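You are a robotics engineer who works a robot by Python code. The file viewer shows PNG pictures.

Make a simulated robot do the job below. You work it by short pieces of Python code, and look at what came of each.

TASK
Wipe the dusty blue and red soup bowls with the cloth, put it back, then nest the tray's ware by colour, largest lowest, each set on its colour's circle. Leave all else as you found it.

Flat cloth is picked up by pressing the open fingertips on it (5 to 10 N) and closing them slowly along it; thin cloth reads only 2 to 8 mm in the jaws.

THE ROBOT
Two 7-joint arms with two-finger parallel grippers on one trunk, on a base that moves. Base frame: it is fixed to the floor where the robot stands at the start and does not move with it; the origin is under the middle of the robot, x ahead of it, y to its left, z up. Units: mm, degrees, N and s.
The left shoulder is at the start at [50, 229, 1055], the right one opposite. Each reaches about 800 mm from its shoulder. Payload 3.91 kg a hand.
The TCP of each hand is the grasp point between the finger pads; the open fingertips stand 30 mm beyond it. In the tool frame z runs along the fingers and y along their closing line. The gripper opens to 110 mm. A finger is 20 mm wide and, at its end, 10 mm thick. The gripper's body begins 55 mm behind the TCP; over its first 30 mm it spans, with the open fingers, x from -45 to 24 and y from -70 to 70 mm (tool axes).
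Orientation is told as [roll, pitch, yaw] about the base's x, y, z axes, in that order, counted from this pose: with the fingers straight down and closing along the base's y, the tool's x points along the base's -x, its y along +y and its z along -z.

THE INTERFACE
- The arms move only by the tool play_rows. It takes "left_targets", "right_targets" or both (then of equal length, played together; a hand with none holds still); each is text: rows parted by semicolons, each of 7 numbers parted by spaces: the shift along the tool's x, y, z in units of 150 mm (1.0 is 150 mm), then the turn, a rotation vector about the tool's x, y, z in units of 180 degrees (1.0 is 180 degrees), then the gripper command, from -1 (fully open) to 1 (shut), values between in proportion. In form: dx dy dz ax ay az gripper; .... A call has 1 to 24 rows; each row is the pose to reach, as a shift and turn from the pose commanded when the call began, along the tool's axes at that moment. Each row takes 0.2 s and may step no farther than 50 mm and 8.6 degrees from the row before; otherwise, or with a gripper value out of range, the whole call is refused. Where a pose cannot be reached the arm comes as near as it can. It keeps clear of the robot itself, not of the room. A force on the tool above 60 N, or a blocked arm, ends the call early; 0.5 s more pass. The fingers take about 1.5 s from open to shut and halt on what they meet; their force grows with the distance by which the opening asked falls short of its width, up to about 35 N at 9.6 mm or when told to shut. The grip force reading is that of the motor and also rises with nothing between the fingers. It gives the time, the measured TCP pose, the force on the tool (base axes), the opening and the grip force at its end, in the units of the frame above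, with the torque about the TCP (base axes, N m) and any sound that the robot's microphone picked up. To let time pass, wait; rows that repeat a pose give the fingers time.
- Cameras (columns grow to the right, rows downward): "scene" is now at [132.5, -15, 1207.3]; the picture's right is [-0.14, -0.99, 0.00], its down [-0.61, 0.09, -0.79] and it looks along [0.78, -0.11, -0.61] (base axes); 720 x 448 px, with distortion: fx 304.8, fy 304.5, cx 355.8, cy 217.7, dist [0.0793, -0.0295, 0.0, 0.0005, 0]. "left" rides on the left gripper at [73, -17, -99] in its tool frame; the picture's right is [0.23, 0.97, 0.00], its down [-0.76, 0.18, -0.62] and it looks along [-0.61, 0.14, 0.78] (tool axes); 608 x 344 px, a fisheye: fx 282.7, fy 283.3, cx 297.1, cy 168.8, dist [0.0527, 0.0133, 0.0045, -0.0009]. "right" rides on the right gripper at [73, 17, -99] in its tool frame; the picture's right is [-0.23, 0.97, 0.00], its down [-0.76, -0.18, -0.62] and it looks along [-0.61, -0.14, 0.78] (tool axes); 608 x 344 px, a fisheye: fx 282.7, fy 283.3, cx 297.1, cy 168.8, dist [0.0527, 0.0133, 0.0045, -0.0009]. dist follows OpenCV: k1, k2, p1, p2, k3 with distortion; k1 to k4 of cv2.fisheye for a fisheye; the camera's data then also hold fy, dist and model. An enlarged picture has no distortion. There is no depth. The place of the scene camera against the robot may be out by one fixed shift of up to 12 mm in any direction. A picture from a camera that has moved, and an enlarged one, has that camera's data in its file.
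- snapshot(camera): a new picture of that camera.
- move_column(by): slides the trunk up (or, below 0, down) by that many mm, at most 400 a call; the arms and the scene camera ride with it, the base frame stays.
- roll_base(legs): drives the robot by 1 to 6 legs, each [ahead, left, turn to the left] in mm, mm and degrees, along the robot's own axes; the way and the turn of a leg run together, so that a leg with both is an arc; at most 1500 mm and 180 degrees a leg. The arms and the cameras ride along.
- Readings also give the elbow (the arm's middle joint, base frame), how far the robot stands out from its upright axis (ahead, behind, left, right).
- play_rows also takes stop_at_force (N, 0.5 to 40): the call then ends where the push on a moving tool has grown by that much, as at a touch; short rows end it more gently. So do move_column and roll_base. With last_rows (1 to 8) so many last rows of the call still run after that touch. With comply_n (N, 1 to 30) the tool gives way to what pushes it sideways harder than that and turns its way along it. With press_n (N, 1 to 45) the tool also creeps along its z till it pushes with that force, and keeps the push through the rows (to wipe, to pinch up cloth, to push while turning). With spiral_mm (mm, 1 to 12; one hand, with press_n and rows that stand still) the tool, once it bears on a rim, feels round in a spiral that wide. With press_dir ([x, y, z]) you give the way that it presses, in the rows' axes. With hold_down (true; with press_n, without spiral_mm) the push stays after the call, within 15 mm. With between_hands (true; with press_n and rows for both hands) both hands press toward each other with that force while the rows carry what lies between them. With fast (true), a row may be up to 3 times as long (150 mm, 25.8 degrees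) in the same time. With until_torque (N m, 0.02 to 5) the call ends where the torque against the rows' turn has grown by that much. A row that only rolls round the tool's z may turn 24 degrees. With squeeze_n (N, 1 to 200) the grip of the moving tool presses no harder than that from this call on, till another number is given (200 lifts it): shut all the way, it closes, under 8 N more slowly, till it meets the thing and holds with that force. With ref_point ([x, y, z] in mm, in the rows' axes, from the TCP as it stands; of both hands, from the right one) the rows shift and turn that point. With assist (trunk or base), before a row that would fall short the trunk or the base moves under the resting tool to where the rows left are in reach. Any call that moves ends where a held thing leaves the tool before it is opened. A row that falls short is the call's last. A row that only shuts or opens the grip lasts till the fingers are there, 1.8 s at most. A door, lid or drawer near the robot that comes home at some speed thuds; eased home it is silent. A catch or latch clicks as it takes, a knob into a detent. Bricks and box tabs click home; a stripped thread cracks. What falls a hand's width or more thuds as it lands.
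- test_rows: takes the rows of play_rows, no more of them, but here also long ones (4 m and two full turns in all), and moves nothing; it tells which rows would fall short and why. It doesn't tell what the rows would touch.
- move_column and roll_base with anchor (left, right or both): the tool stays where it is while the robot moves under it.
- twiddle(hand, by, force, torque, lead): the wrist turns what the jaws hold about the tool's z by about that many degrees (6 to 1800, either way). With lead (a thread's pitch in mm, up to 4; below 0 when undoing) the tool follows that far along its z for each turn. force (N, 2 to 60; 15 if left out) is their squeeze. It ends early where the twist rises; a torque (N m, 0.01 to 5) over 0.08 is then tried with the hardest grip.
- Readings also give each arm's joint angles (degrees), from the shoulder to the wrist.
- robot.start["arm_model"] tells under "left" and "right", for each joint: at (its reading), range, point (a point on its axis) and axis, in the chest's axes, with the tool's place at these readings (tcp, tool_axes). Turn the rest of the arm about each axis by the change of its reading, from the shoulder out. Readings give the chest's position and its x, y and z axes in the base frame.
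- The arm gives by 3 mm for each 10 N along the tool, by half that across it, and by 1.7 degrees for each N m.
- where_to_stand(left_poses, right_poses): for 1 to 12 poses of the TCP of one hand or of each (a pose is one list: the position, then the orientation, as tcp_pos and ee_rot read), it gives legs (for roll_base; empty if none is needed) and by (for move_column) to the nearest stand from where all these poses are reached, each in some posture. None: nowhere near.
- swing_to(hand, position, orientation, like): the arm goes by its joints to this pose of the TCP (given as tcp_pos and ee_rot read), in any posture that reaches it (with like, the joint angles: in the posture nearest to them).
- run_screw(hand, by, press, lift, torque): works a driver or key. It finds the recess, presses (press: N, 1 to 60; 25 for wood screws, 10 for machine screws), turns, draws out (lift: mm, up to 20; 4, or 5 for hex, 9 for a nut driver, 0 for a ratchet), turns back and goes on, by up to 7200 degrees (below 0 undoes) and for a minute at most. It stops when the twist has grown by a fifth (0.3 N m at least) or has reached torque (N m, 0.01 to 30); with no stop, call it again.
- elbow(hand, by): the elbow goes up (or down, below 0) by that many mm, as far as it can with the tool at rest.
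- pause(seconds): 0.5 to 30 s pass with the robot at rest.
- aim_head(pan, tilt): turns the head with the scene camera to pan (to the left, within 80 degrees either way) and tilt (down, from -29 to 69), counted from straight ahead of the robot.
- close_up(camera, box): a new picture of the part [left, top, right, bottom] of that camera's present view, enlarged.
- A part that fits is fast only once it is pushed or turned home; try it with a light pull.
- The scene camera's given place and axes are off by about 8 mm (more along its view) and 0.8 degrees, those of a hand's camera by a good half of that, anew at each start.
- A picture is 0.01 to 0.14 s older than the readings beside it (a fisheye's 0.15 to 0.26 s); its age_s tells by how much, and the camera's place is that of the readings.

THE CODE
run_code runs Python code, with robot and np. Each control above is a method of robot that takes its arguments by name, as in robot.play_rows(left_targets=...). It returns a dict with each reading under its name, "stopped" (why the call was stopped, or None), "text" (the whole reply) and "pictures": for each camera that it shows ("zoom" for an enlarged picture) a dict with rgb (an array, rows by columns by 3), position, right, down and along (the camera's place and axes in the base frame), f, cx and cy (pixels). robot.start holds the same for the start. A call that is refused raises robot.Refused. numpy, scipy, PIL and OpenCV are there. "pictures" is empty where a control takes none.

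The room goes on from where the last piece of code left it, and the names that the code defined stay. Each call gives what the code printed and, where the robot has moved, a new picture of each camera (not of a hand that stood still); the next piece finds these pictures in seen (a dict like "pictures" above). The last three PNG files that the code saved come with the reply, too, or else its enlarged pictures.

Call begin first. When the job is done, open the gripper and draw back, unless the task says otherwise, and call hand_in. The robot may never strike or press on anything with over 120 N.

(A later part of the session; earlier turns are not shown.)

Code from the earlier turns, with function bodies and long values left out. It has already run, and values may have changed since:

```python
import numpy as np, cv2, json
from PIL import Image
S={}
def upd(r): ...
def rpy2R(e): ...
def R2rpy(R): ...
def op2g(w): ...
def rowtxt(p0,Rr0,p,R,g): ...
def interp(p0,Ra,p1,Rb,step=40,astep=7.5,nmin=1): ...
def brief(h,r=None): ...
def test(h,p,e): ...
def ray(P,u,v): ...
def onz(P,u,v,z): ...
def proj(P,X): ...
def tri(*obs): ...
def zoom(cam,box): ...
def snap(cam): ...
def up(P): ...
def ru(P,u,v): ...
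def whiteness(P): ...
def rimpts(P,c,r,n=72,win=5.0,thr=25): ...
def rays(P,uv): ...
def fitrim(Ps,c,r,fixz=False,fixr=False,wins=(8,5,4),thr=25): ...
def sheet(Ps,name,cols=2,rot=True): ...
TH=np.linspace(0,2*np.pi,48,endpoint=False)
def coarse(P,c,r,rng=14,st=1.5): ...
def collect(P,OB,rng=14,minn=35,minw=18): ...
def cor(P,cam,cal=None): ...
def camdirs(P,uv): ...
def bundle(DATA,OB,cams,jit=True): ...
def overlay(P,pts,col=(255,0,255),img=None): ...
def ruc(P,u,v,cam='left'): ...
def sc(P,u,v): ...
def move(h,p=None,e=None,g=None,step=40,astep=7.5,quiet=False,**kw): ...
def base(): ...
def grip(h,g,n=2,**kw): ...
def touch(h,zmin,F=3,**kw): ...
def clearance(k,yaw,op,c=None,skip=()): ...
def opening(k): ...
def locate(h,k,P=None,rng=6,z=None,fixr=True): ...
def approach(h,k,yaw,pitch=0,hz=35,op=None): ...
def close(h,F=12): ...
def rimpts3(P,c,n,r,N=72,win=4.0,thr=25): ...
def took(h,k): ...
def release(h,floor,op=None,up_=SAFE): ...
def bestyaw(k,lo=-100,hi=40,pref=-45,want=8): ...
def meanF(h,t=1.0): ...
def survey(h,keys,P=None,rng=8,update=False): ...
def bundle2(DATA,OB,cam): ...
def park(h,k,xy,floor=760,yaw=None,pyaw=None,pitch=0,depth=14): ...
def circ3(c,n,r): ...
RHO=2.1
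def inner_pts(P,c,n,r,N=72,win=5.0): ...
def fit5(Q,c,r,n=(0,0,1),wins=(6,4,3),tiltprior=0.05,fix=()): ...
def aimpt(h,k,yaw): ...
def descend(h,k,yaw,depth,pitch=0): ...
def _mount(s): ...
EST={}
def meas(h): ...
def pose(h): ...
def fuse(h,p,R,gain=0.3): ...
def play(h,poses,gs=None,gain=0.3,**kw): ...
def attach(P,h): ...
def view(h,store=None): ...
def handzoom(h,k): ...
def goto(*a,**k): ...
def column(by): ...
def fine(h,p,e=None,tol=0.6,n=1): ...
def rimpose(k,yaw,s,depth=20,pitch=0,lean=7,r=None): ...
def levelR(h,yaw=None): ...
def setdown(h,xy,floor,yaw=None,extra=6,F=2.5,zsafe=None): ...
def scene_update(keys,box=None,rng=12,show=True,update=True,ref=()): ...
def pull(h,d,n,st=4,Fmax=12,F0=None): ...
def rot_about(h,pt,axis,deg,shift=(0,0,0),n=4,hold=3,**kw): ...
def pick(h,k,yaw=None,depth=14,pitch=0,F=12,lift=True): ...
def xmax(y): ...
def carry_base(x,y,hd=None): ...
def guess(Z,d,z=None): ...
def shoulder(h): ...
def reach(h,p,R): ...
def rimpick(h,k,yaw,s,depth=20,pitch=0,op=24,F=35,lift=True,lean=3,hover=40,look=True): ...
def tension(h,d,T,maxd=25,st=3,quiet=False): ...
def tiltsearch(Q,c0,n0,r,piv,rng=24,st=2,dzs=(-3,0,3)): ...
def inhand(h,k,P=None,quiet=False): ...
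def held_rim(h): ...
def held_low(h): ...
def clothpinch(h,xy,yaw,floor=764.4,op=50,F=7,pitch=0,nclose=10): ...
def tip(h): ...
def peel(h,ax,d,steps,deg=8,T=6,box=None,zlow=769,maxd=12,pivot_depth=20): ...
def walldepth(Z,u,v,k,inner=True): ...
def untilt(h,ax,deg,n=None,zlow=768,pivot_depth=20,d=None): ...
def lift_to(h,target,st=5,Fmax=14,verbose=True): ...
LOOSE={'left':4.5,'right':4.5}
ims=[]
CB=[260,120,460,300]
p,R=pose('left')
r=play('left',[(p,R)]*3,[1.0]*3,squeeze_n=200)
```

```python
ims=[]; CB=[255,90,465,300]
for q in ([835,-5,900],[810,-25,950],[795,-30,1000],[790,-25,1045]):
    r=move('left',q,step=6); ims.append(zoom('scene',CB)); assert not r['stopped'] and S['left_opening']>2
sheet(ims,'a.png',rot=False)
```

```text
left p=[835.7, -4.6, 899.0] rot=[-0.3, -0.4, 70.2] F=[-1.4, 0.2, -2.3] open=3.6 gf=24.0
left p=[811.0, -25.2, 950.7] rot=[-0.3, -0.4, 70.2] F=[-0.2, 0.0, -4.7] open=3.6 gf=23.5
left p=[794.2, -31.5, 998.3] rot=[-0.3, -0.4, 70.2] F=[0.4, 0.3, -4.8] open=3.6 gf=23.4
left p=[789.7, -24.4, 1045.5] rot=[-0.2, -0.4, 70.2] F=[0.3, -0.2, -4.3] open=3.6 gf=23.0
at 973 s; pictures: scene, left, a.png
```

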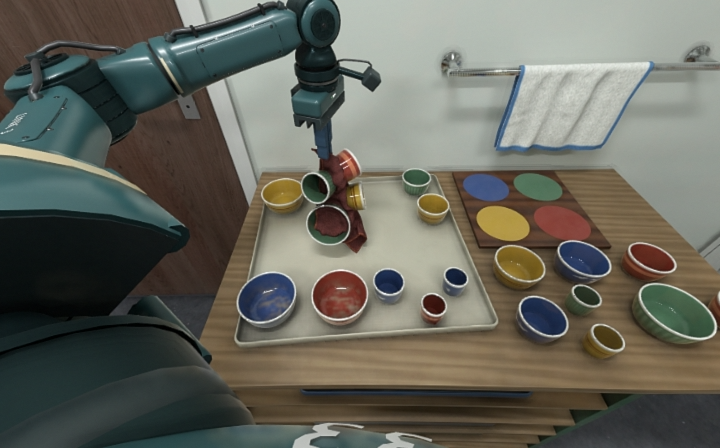

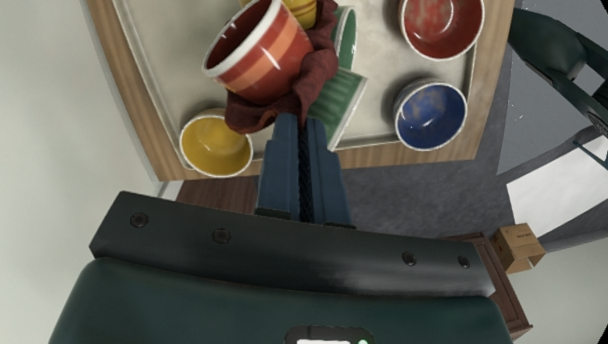

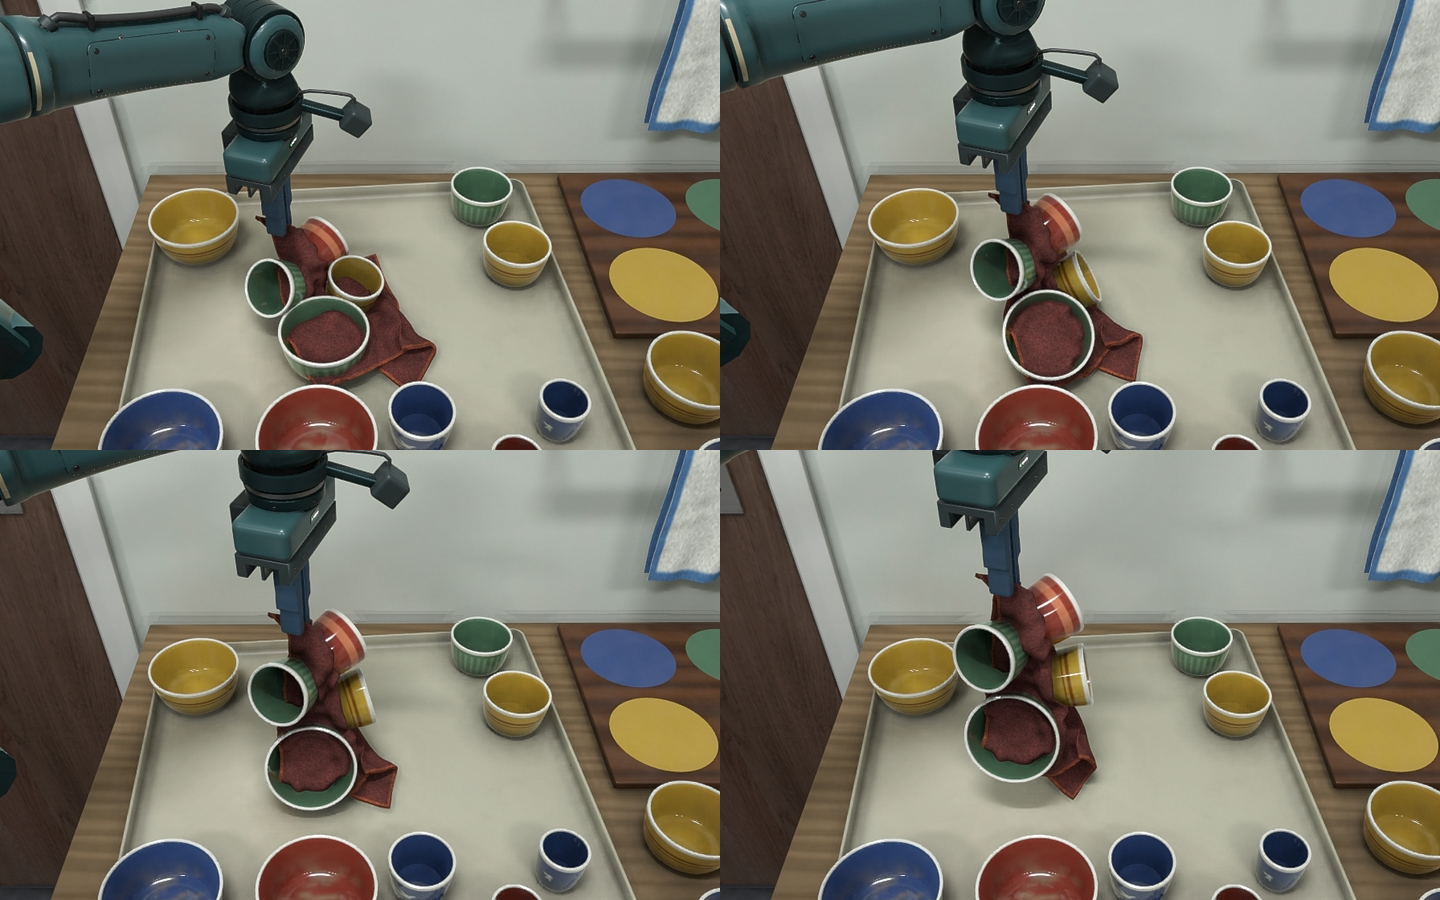

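```python
move('left',[765,20,1045],step=8)
r=upd(robot.roll_base(legs=[[0,0,40]],anchor='left')); EST.clear(); brief('left',r); print(base())
upd(robot.aim_head(pan=0,tilt=40))
r=move('right',[700,-260,1010],[0,-35,60],g=op2g(60)); P=view('right'); PS=snap('scene')
A=attach(zoom('right',[180,0,460,220]),'right'); Image.fromarray(up(A)).save('a.png')
```

```text
left p=[766.1, 19.4, 1044.8] rot=[-0.2, -0.4, 70.2] F=[0.1, 0.4, -4.1] open=3.6 gf=23.3
left p=[765.6, 16.5, 1045.3] rot=[-0.5, -0.3, 69.6] F=[0.2, -0.6, -5.1] open=3.6 gf=23.4
[167.  -53.1  -0.2]
right p=[698.7, -260.6, 1012.3] rot=[0.1, -35.0, 60.2] F=[-0.1, 0.9, 0.4] open=59.7 gf=0.1
at 986 s; pictures: scene, right, left, a.png
```

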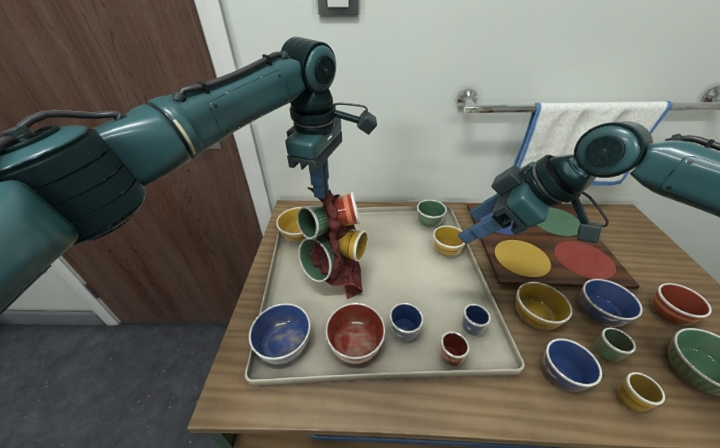

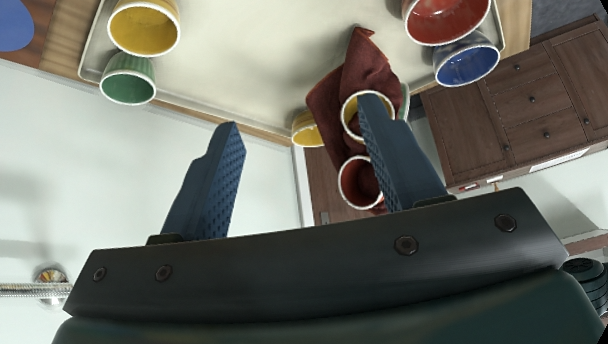

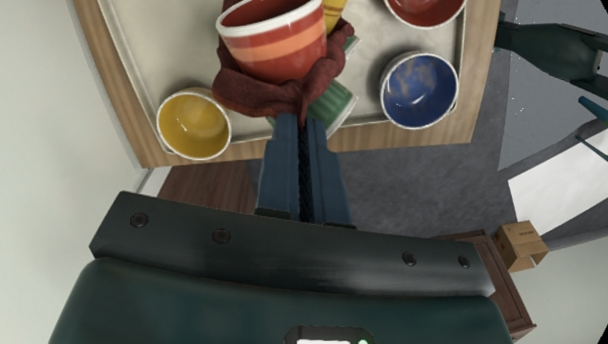

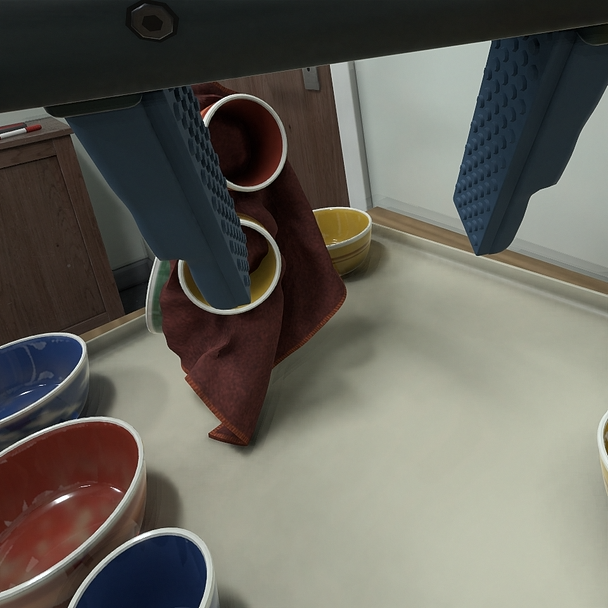

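```python
move('left',None,[0,0,-10],astep=3); upd(robot.pause(seconds=3)); brief('left')
move('right',[680,-260,980],[0,-40,65],g=op2g(90)); upd(robot.pause(seconds=1))
A=attach(zoom('right',[200,0,480,220]),'right'); B=zoom('scene',[250,170,430,310])
Image.fromarray(up(A)).save('a.png'); Image.fromarray(B['rgb']).save('b.png')
```

```text
left p=[765.3, 16.8, 1045.1] rot=[0.2, 0.2, -9.8] F=[-0.1, -0.2, -3.4] open=3.5 gf=22.9
left p=[765.4, 17.1, 1045.7] rot=[0.2, 0.1, -10.1] F=[-0.2, 0.7, -3.3] open=3.5 gf=23.2
right p=[679.8, -262.0, 979.1] rot=[0.0, -39.8, 64.9] F=[-0.6, 0.0, -0.4] open=90.5 gf=0.2
at 999 s; pictures: scene, right, left, a.png, b.png
```

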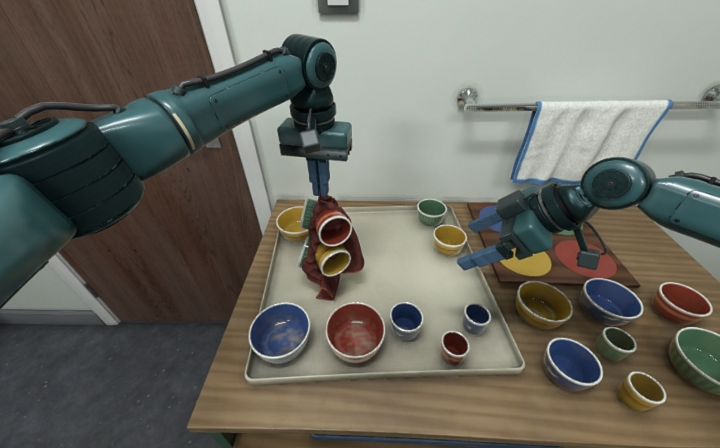

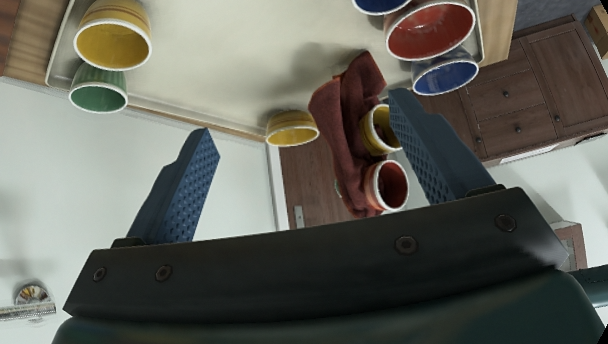

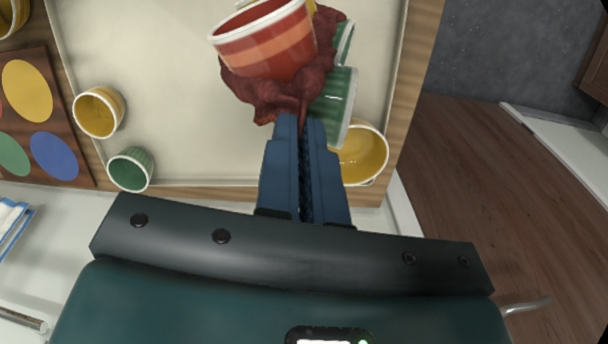

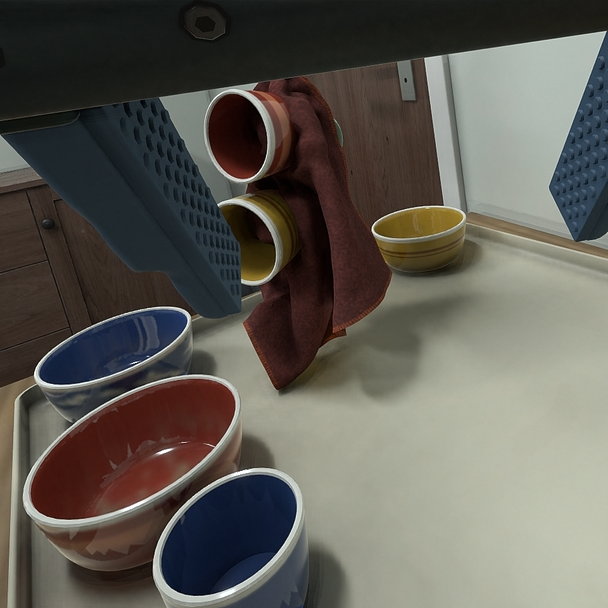

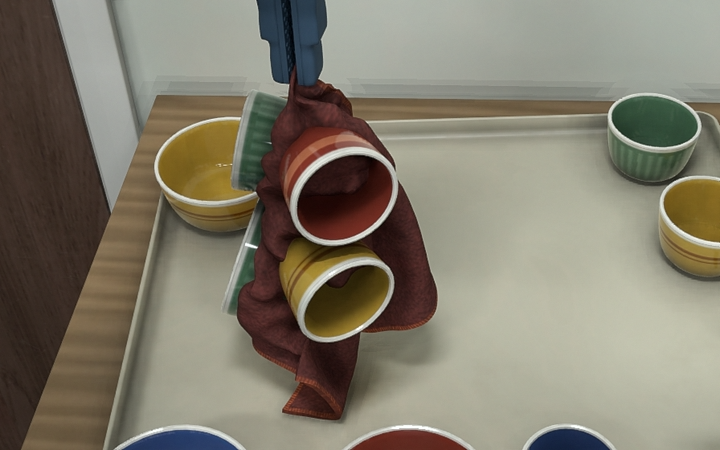

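```python
print(tri(ruc(A,391,277,'right'),sc(B,437,298)), tri(ruc(A,362,320,'right'),sc(B,418,325)), tri(ruc(A,280,392,'right'),sc(B,340,419)))
move('right',[790,-190,930],[0,-45,88],g=op2g(90)); upd(robot.pause(seconds=1))
A2=attach(zoom('right',[170,0,450,220]),'right'); Image.fromarray(up(A2)).save('a.png')
```

```text
(array([765.2, -66.1, 849. ]), [16.2, 16.2]) (array([750.9, -51.8, 824.1]), [7.5, 7.5]) (array([701.9,   1.6, 770.4]), [0.5, 0.5])
right p=[790.9, -187.0, 927.8] rot=[0.1, -45.3, 87.8] F=[-0.8, 0.2, -0.8] open=90.5 gf=0.1
at 1004 s; pictures: scene, right, a.png
```

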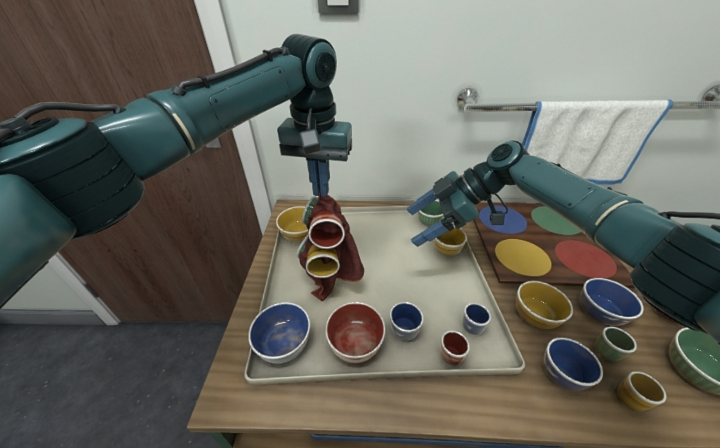

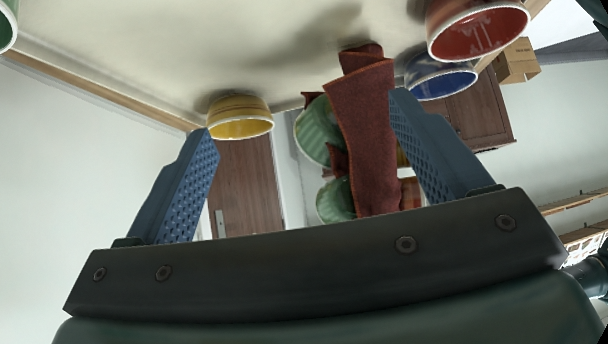

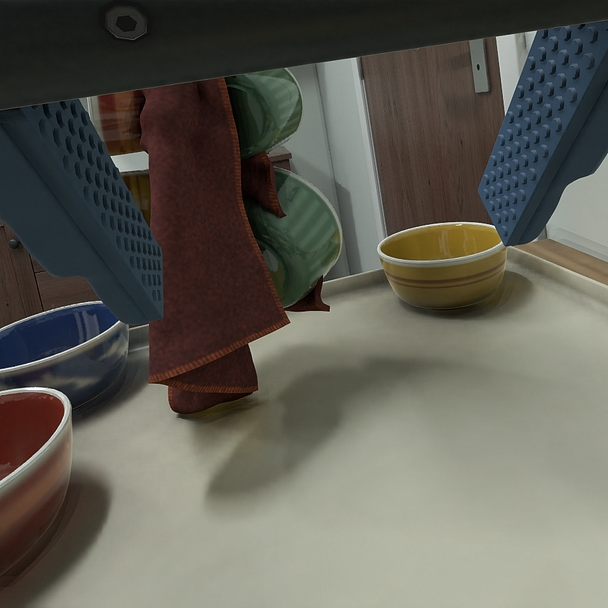

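```python
ims=[]
for i in range(3):
    upd(robot.pause(seconds=6)); ims.append(attach(zoom('right',[230,0,450,200]),'right'))
A=ims[-1]; B=zoom('scene',[270,200,410,310]); sheet(ims,'a.png',cols=3); Image.fromarray(B['rgb']).save('b.png')
```

```text
at 1022 s; pictures: scene, a.png, b.png
```

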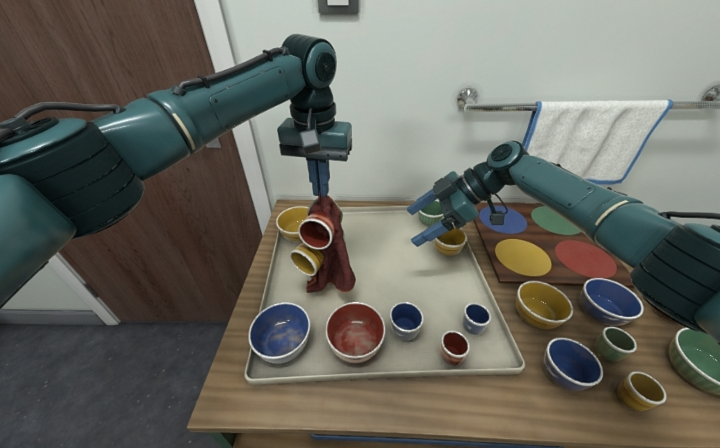

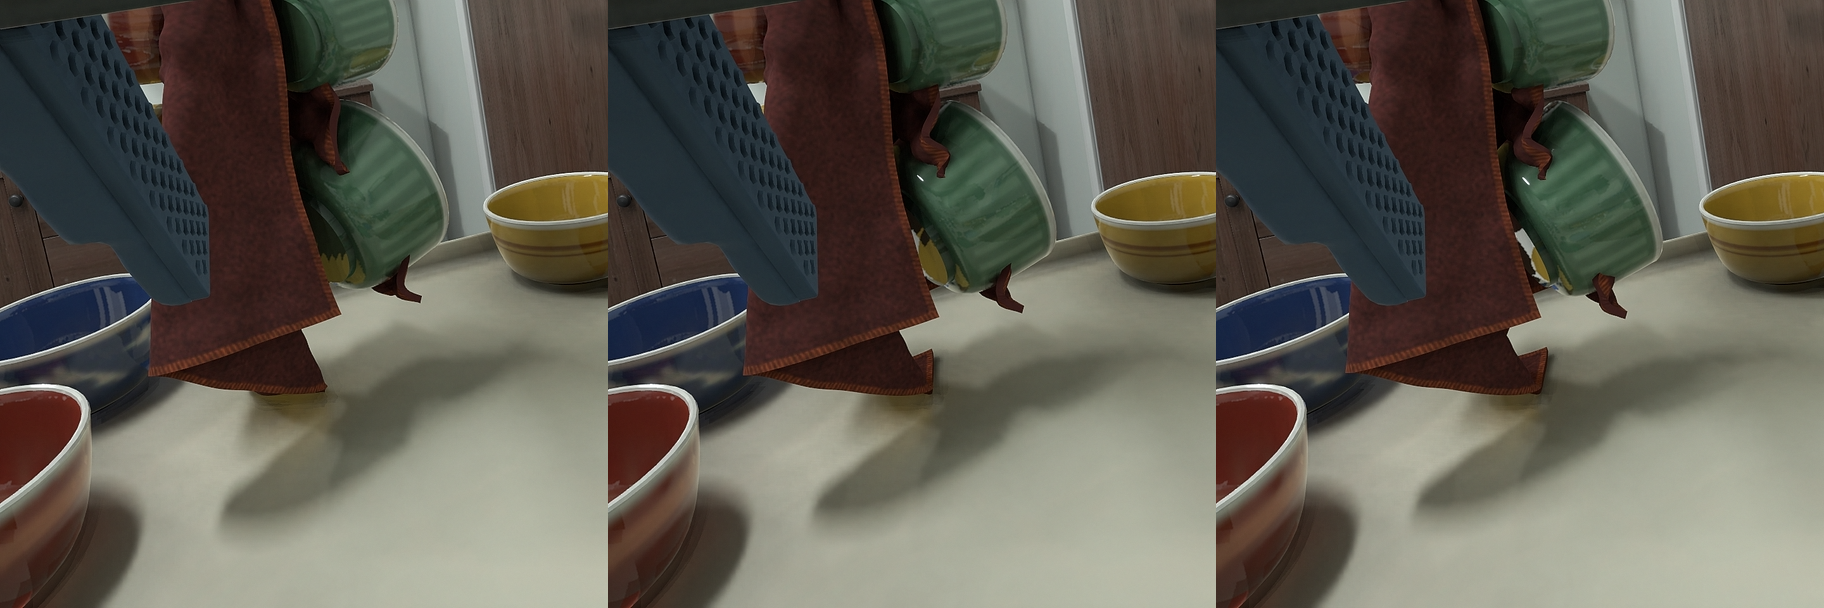

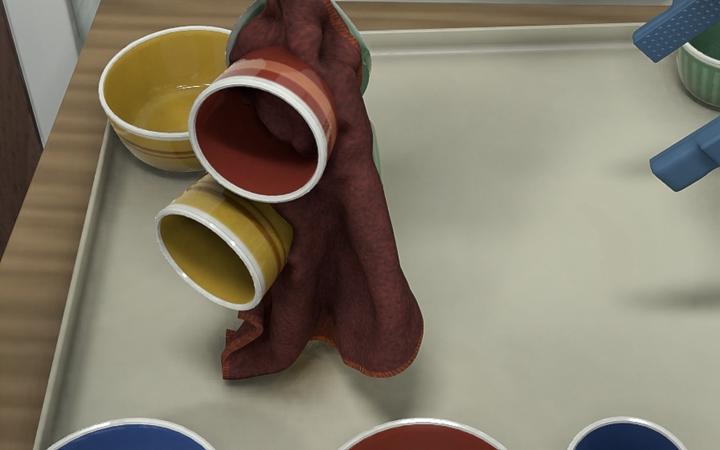

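```python
print(tri(ruc(A,130,373,'right'),sc(B,383,377)), tri(ruc(A,230,345,'right'),sc(B,421,335)))
def ony(obs,y):
    o,dd=ray(*obs); return o+dd*(y-o[1])/dd[1]
for y in (-20,-35,-50): print(y,ony(ruc(A,324,318,'right'),y),ony(ruc(A,290,200,'right'),y))
Q=cor(B,'scene')
for c,nm in (((735,20,975),'R4'),((735,45,895),'Y4')):
    pass
print(tri(ruc(A,160,40,'right'),sc(B,320,180)))
```

```text
(array([679.6, -27.6, 828. ]), [2.5, 2.5]) (array([715.5, -42.4, 829.5]), [6.9, 6.9])
-20 [757.92 -20.   827.2 ] [752.98 -20.   882.65]
-35 [758.63 -35.   833.67] [753.94 -35.   886.19]
-50 [759.33 -50.   840.14] [754.91 -50.   889.73]
(array([705. ,   0.3, 954. ]), [7.1, 7.1])
at 1022 s; pictures: none, as the robot has not moved
```

```python
import inspect
print(pose('left'), pose('right'))
print(S.keys())
```

```text
(array([ 765.58,   16.45, 1045.03]), array([[-0.98,  0.17, -0.  ],
       [ 0.17,  0.98,  0.  ],
       [ 0.  ,  0.  , -1.  ]])) (array([ 790.27, -189.1 ,  929.34]), array([[-0.03, -1.  ,  0.02],
       [-0.71,  0.04,  0.71],
       [-0.71,  0.  , -0.71]]))
dict_keys(['stopped', 'time_s', 'left_tcp_pos', 'left_ee_rot', 'left_force', 'left_torque', 'left_opening', 'left_grasp_force', 'left_joint angles', 'left_elbow', 'right_tcp_pos', 'right_ee_rot', 'right_force', 'right_torque', 'right_opening', 'right_grasp_force', 'right_joint angles', 'right_elbow', 'trunk travel left (down, up)', 'robot x, y, heading', 'stands out', 'chest position', 'chest axes', 'head pan, tilt', 'arm_model', "right joints allow a turn about the tool's z of", "left joints allow a turn about the tool's z of", 'taken', 'left_mean force', 'right_mean force', 'left hand out of reach, approached as far as the arm can', 'stopped in row 8 (left hand)', 'stopped in row 7 (left hand)', 'stopped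 in row 6 (left hand)', 'right hand out of reach, approached as far as the arm can', 'stops so far', 'stopped in leg 1', 'stopped in row 7 (right hand)', 'stopped in row 2 (left hand)', 'stopped in row 9 (right hand)', 'stopped in row 10 (right hand)', 'stopped in row 5 (left hand)', 'stopped in row 10 (left hand)'])
at 1022 s; pictures: none, as the robot has not moved
```

```python
Ps=snap('scene'); Pl=snap('left'); Pr=snap('right')
from PIL import Image
Image.fromarray(Ps['rgb']).resize((1440,896)).save('a.png')
Image.fromarray(Pr['rgb']).resize((1216,688)).save('b.png')
Image.fromarray(Pl['rgb']).resize((1216,688)).save('c.png')
```

```text
at 1022 s; pictures: a.png, b.png, c.png
```

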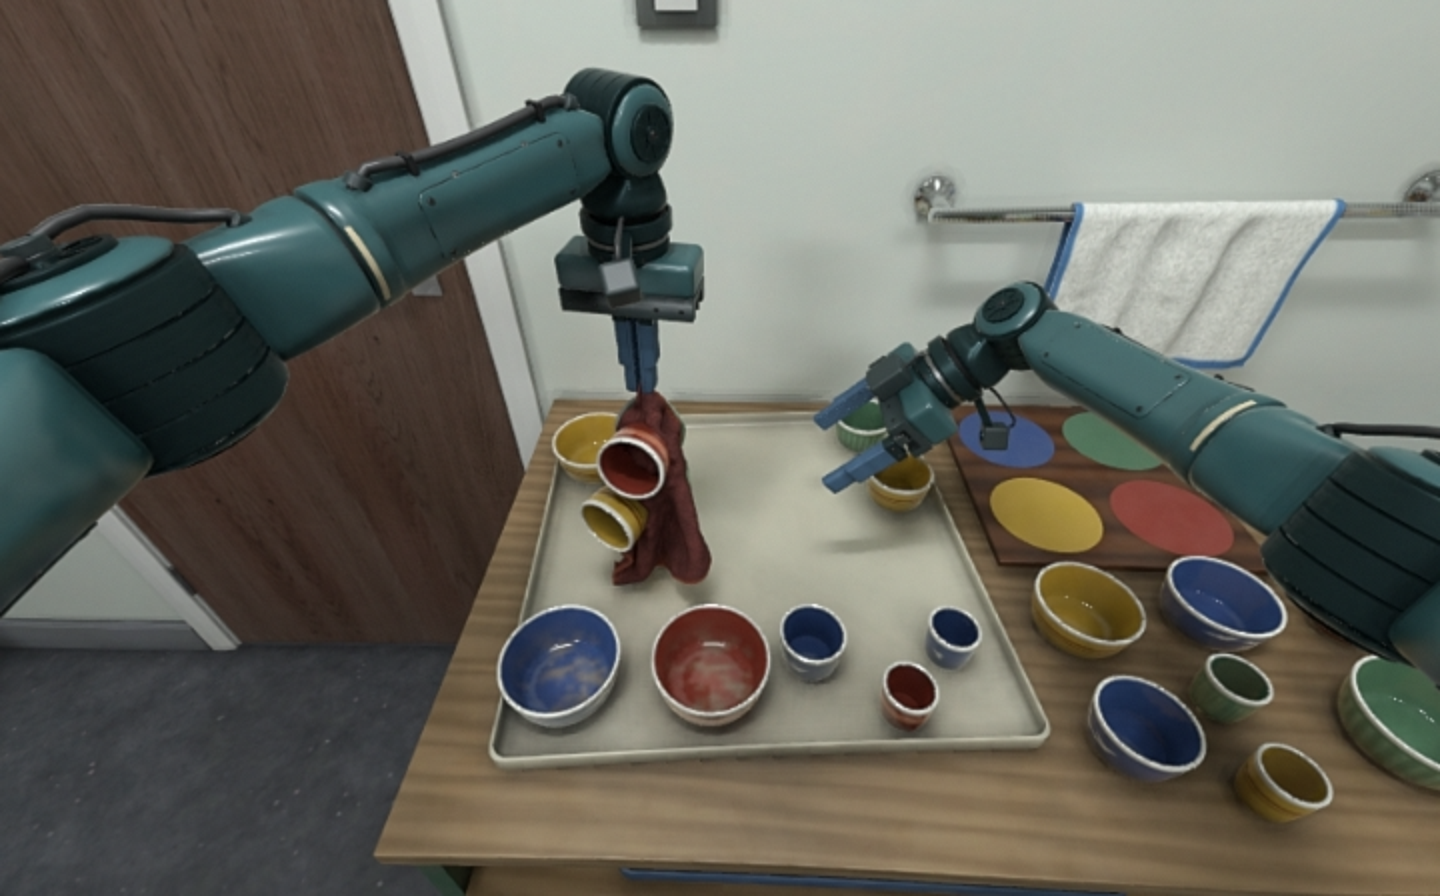

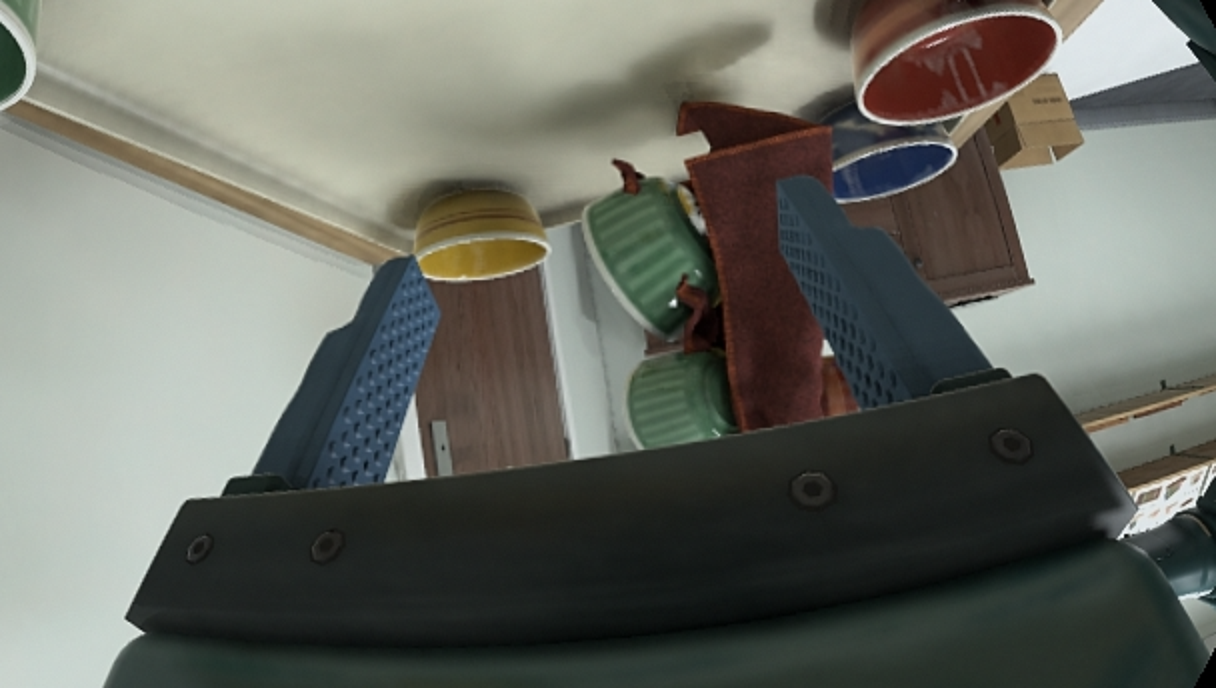

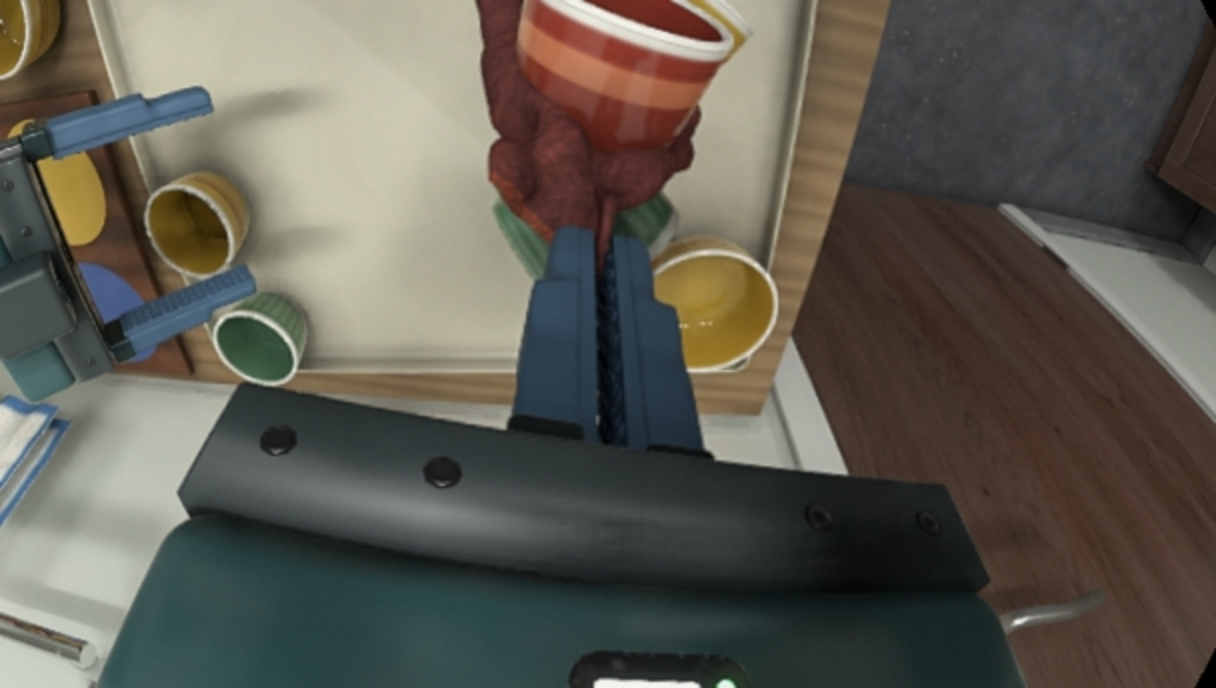

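```python
Z1=zoom('scene',[270,180,380,305]); Z2=zoom('right',[270,30,440,230]); Z3=zoom('left',[220,0,400,150])
Image.fromarray(Z1['rgb']).save('a.png'); Image.fromarray(Z2['rgb'][::-1,::-1]).save('b.png'); Image.fromarray(Z3['rgb'][::-1,::-1]).save('c.png')
print(Z1['rgb'].shape,Z2['rgb'].shape)
```

```text
(450, 720, 3) (608, 608, 3)
at 1022 s; pictures: a.png, b.png, c.png
```

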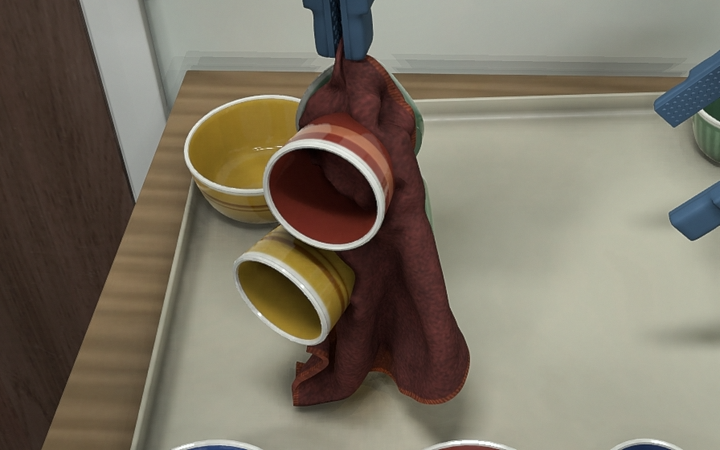

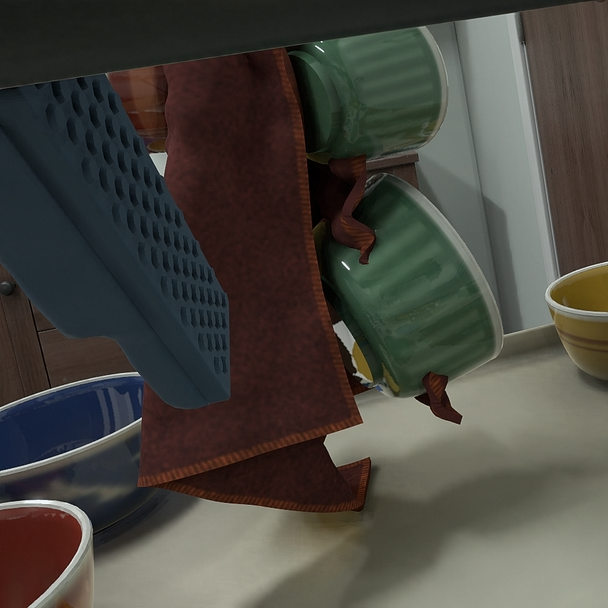

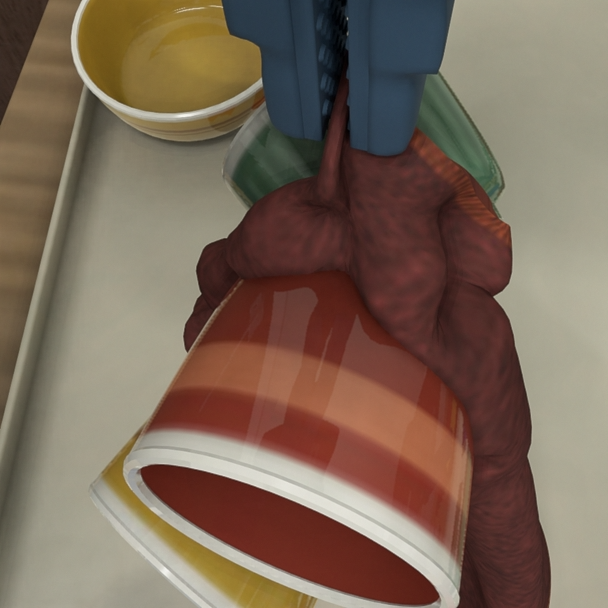

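```python
def RfromZX(z,x):
    z=np.array(z,float); z/=np.linalg.norm(z); x=np.array(x,float); x=x-z*(x@z); x/=np.linalg.norm(x)
    return np.stack([x,np.cross(z,x),z],1)
def az(a,el=0):
    a,el=np.radians([a,el]); return np.array([np.cos(a)*np.cos(el),np.sin(a)*np.cos(el),np.sin(el)])
print(base(),S['chest position'],shoulder('left'),shoulder('right'))
```

```text
[167.  -53.1  -0.2] [166.9, -52.7, 1204.4] [ 217.7   176.12 1204.4 ] [ 216.1  -281.87 1204.4 ]
at 1022 s; pictures: none, as the robot has not moved
```

```python
LOOSE['left']=6; LOOSE['right']=4.5
p,R=pose('right'); move('right',p+[-40,-90,70],R,step=30)
p,R=pose('left'); move('left',p+[10,-25,45],R,step=8)
t=tip('left'); print(t)
rot_about('left',t,[0,0,1],55,n=14,hold=3)
RL=RfromZX(az(-45,-5),az(-135))
p,R=pose('left')
test('left',t-30*RL[:,2],RL)
print(reach('left',t-30*RL[:,2],RL))
RR=RfromZX(az(45,0),az(-45))
test('right',np.array([700,-130,1040]),RR)
```

```text
right p=[752.7, -277.9, 999.2] rot=[0.0, -45.2, 87.9] F=[0.1, 0.1, 0.0] open=90.5 gf=0.0
left p=[774.3, -8.6, 1090.2] rot=[0.2, 0.1, -10.2] F=[-0.3, 0.1, -4.0] open=3.5 gf=23.3
[ 775.17   -8.51 1060.08]
[773.9, -7.9, 1090.1] [0.0, -0.2, 44.8] F [0.2, -0.2, -3.3] other [-0.1, 0.1, -0.1] open 3.5 90.5 
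every row is in reach
424.88611708149585
every row is in reach
at 1029 s; pictures: scene, right, left
```

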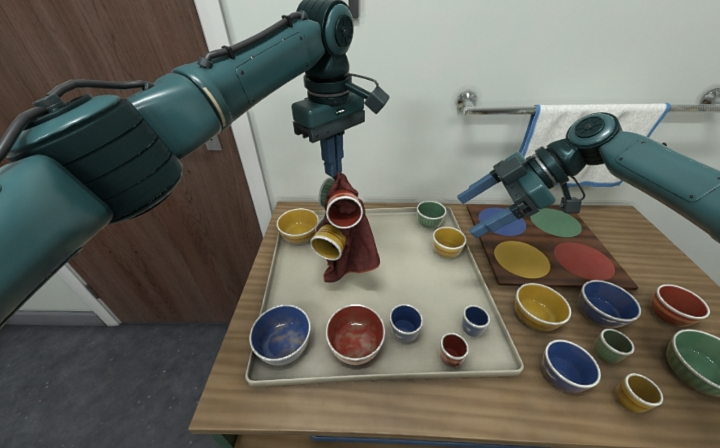

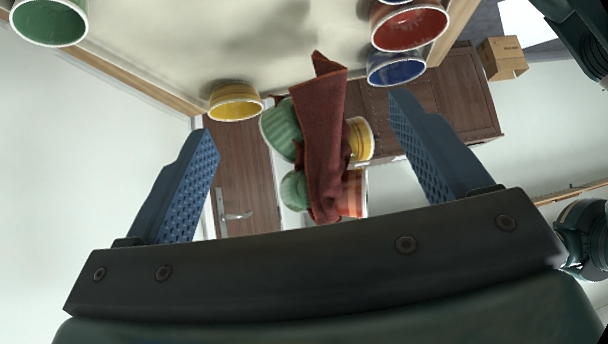

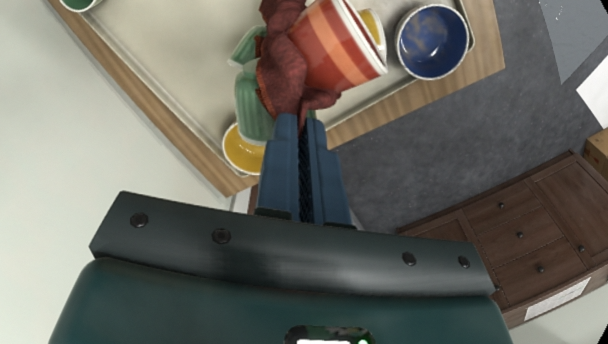

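```python
upd(robot.pause(seconds=4))
Z1=zoom('scene',[285,160,395,290]); Z2=attach(zoom('right',[240,50,400,240]),'right'); Z3=attach(zoom('left',[210,0,420,160]),'left')
Image.fromarray(Z1['rgb']).save('a.png'); Image.fromarray(up(Z2)).save('b.png'); Image.fromarray(up(Z3)).save('c.png')
brief('left')
```

```text
left p=[773.9, -7.9, 1090.1] rot=[-0.1, -0.2, 44.8] F=[-0.2, -0.5, -3.8] open=3.5 gf=23.4
at 1034 s; pictures: scene, a.png, b.png, c.png
```

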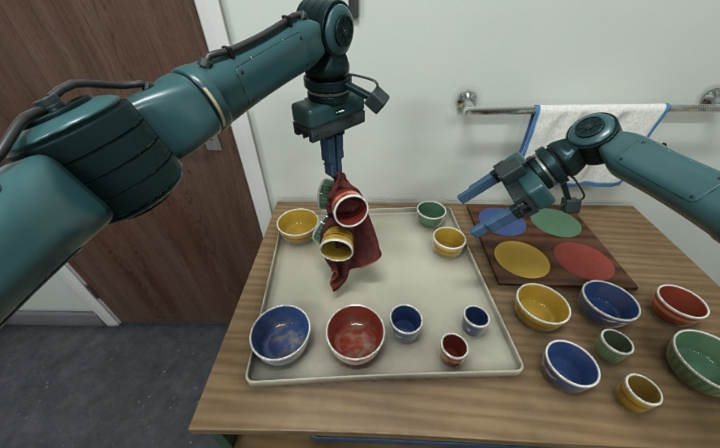

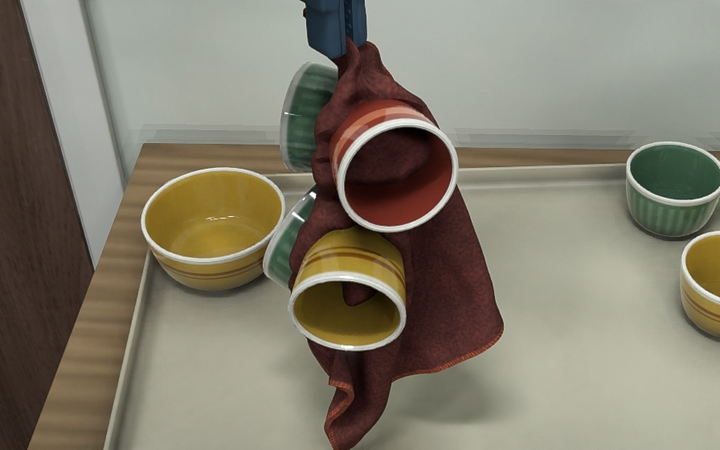

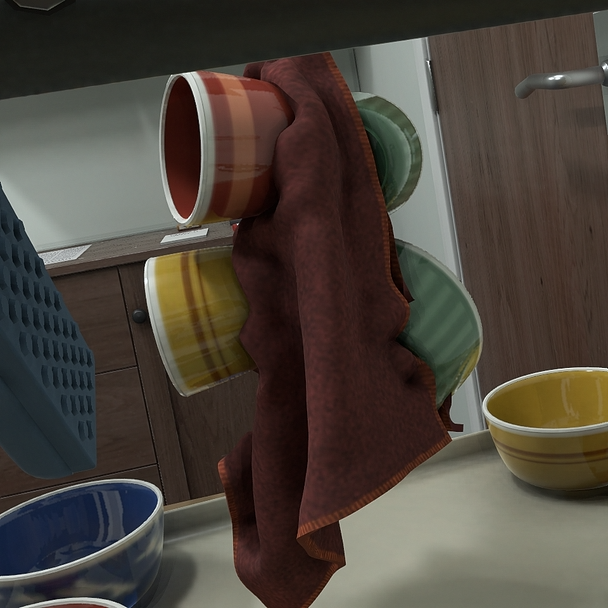

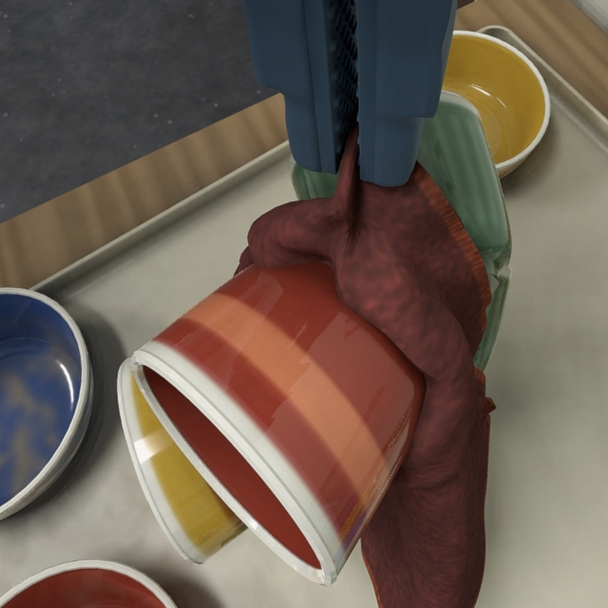

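```python
t=tip('left'); p,R=pose('left')
ax=np.cross(R[:,2],az(-45,-5)); print(ax)
rot_about('left',t,ax,45,n=15,hold=3)
rot_about('left',t,ax,40,n=14,hold=3)
print(S['left_joint angles'],S['left_elbow'])
ims=[]
for i in range(6):
    upd(robot.pause(seconds=1.5)); ims.append(zoom('scene',[285,160,395,290]))
sheet(ims,'a.png',cols=3,rot=False)
brief('left')
```

```text
[-0.7 -0.7  0. ]
[758.7, 6.9, 1083.1] [-45.1, 0.0, 45.0] F [-0.3, 0.6, -4.5] other [0.5, 0.3, 0.8] open 3.5 90.5 
[751.9, 12.7, 1061.9] [-85.1, 0.1, 45.0] F [-0.5, 0.0, -4.6] other [-0.6, 1.0, 1.0] open 3.8 90.5 
[44.2, 37.6, -52.1, 99.5, 49.1, -15.1, 97.1] [401.2, 352.5, 1037.5]
left p=[751.8, 12.8, 1061.9] rot=[-85.0, 0.1, 45.0] F=[0.9, -0.1, -3.5] open=3.8 gf=22.9
at 1051 s; pictures: scene, left
```

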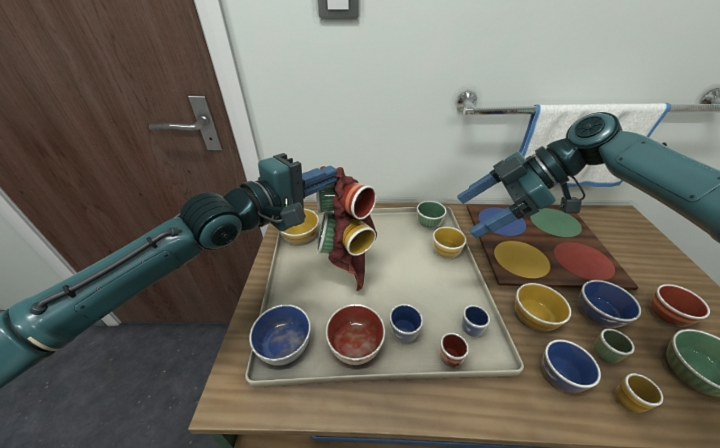

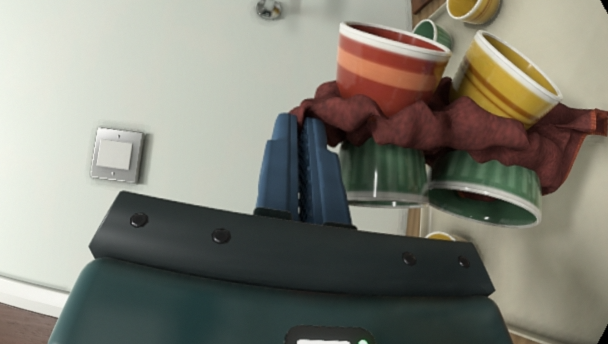

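View /tmp/a.png

```text
The path /tmp/a.png does not exist. Please provide a valid path.
```

```python
import os; print(os.getcwd())
im=np.vstack([np.hstack([P['rgb'][:,150:570] for P in ims[i:i+3]]) for i in (0,3)])
Image.fromarray(im).save('a.png')
Z3=attach(zoom('left',[280,10,608,240]),'left'); Image.fromarray(np.rot90(Z3['rgb'],-1)).save('b.png')
```

```text
/workdir/runs/start0
at 1051 s; pictures: a.png, b.png
```

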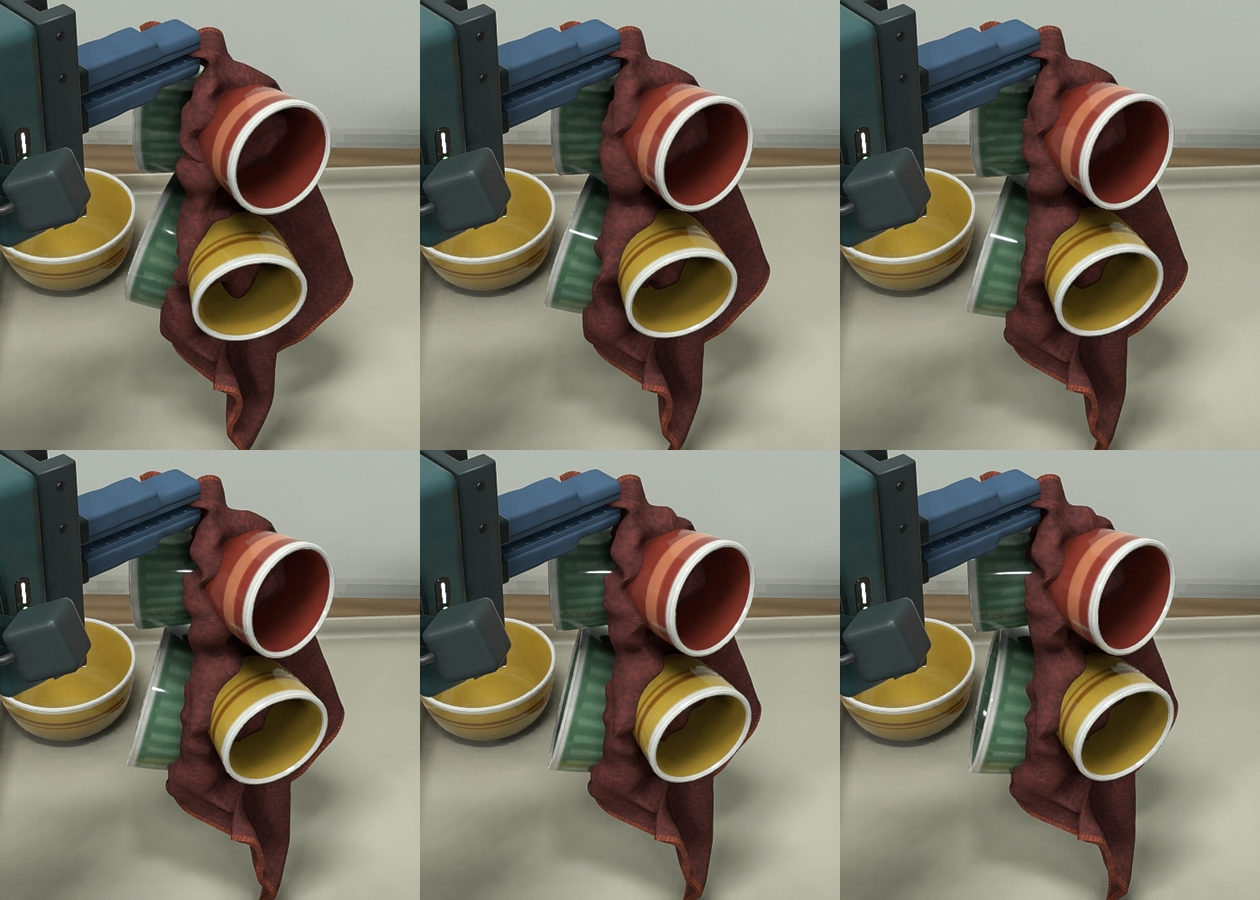

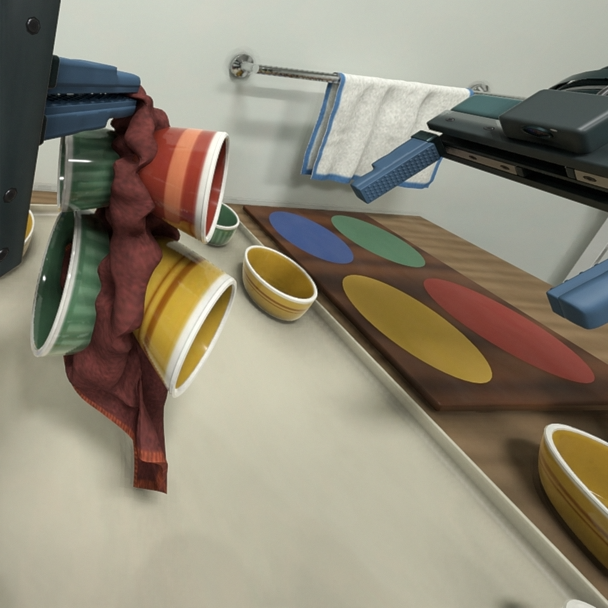

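```python
print(RHO,len(TH))
ims=[]
for i in range(3):
    upd(robot.pause(seconds=8)); ims.append(zoom('scene',[285,160,395,290]))
im=np.hstack([P['rgb'][:,150:570] for P in ims]); Image.fromarray(im).save('a.png')
```

```text
2.1 48
at 1075 s; pictures: scene, a.png
```

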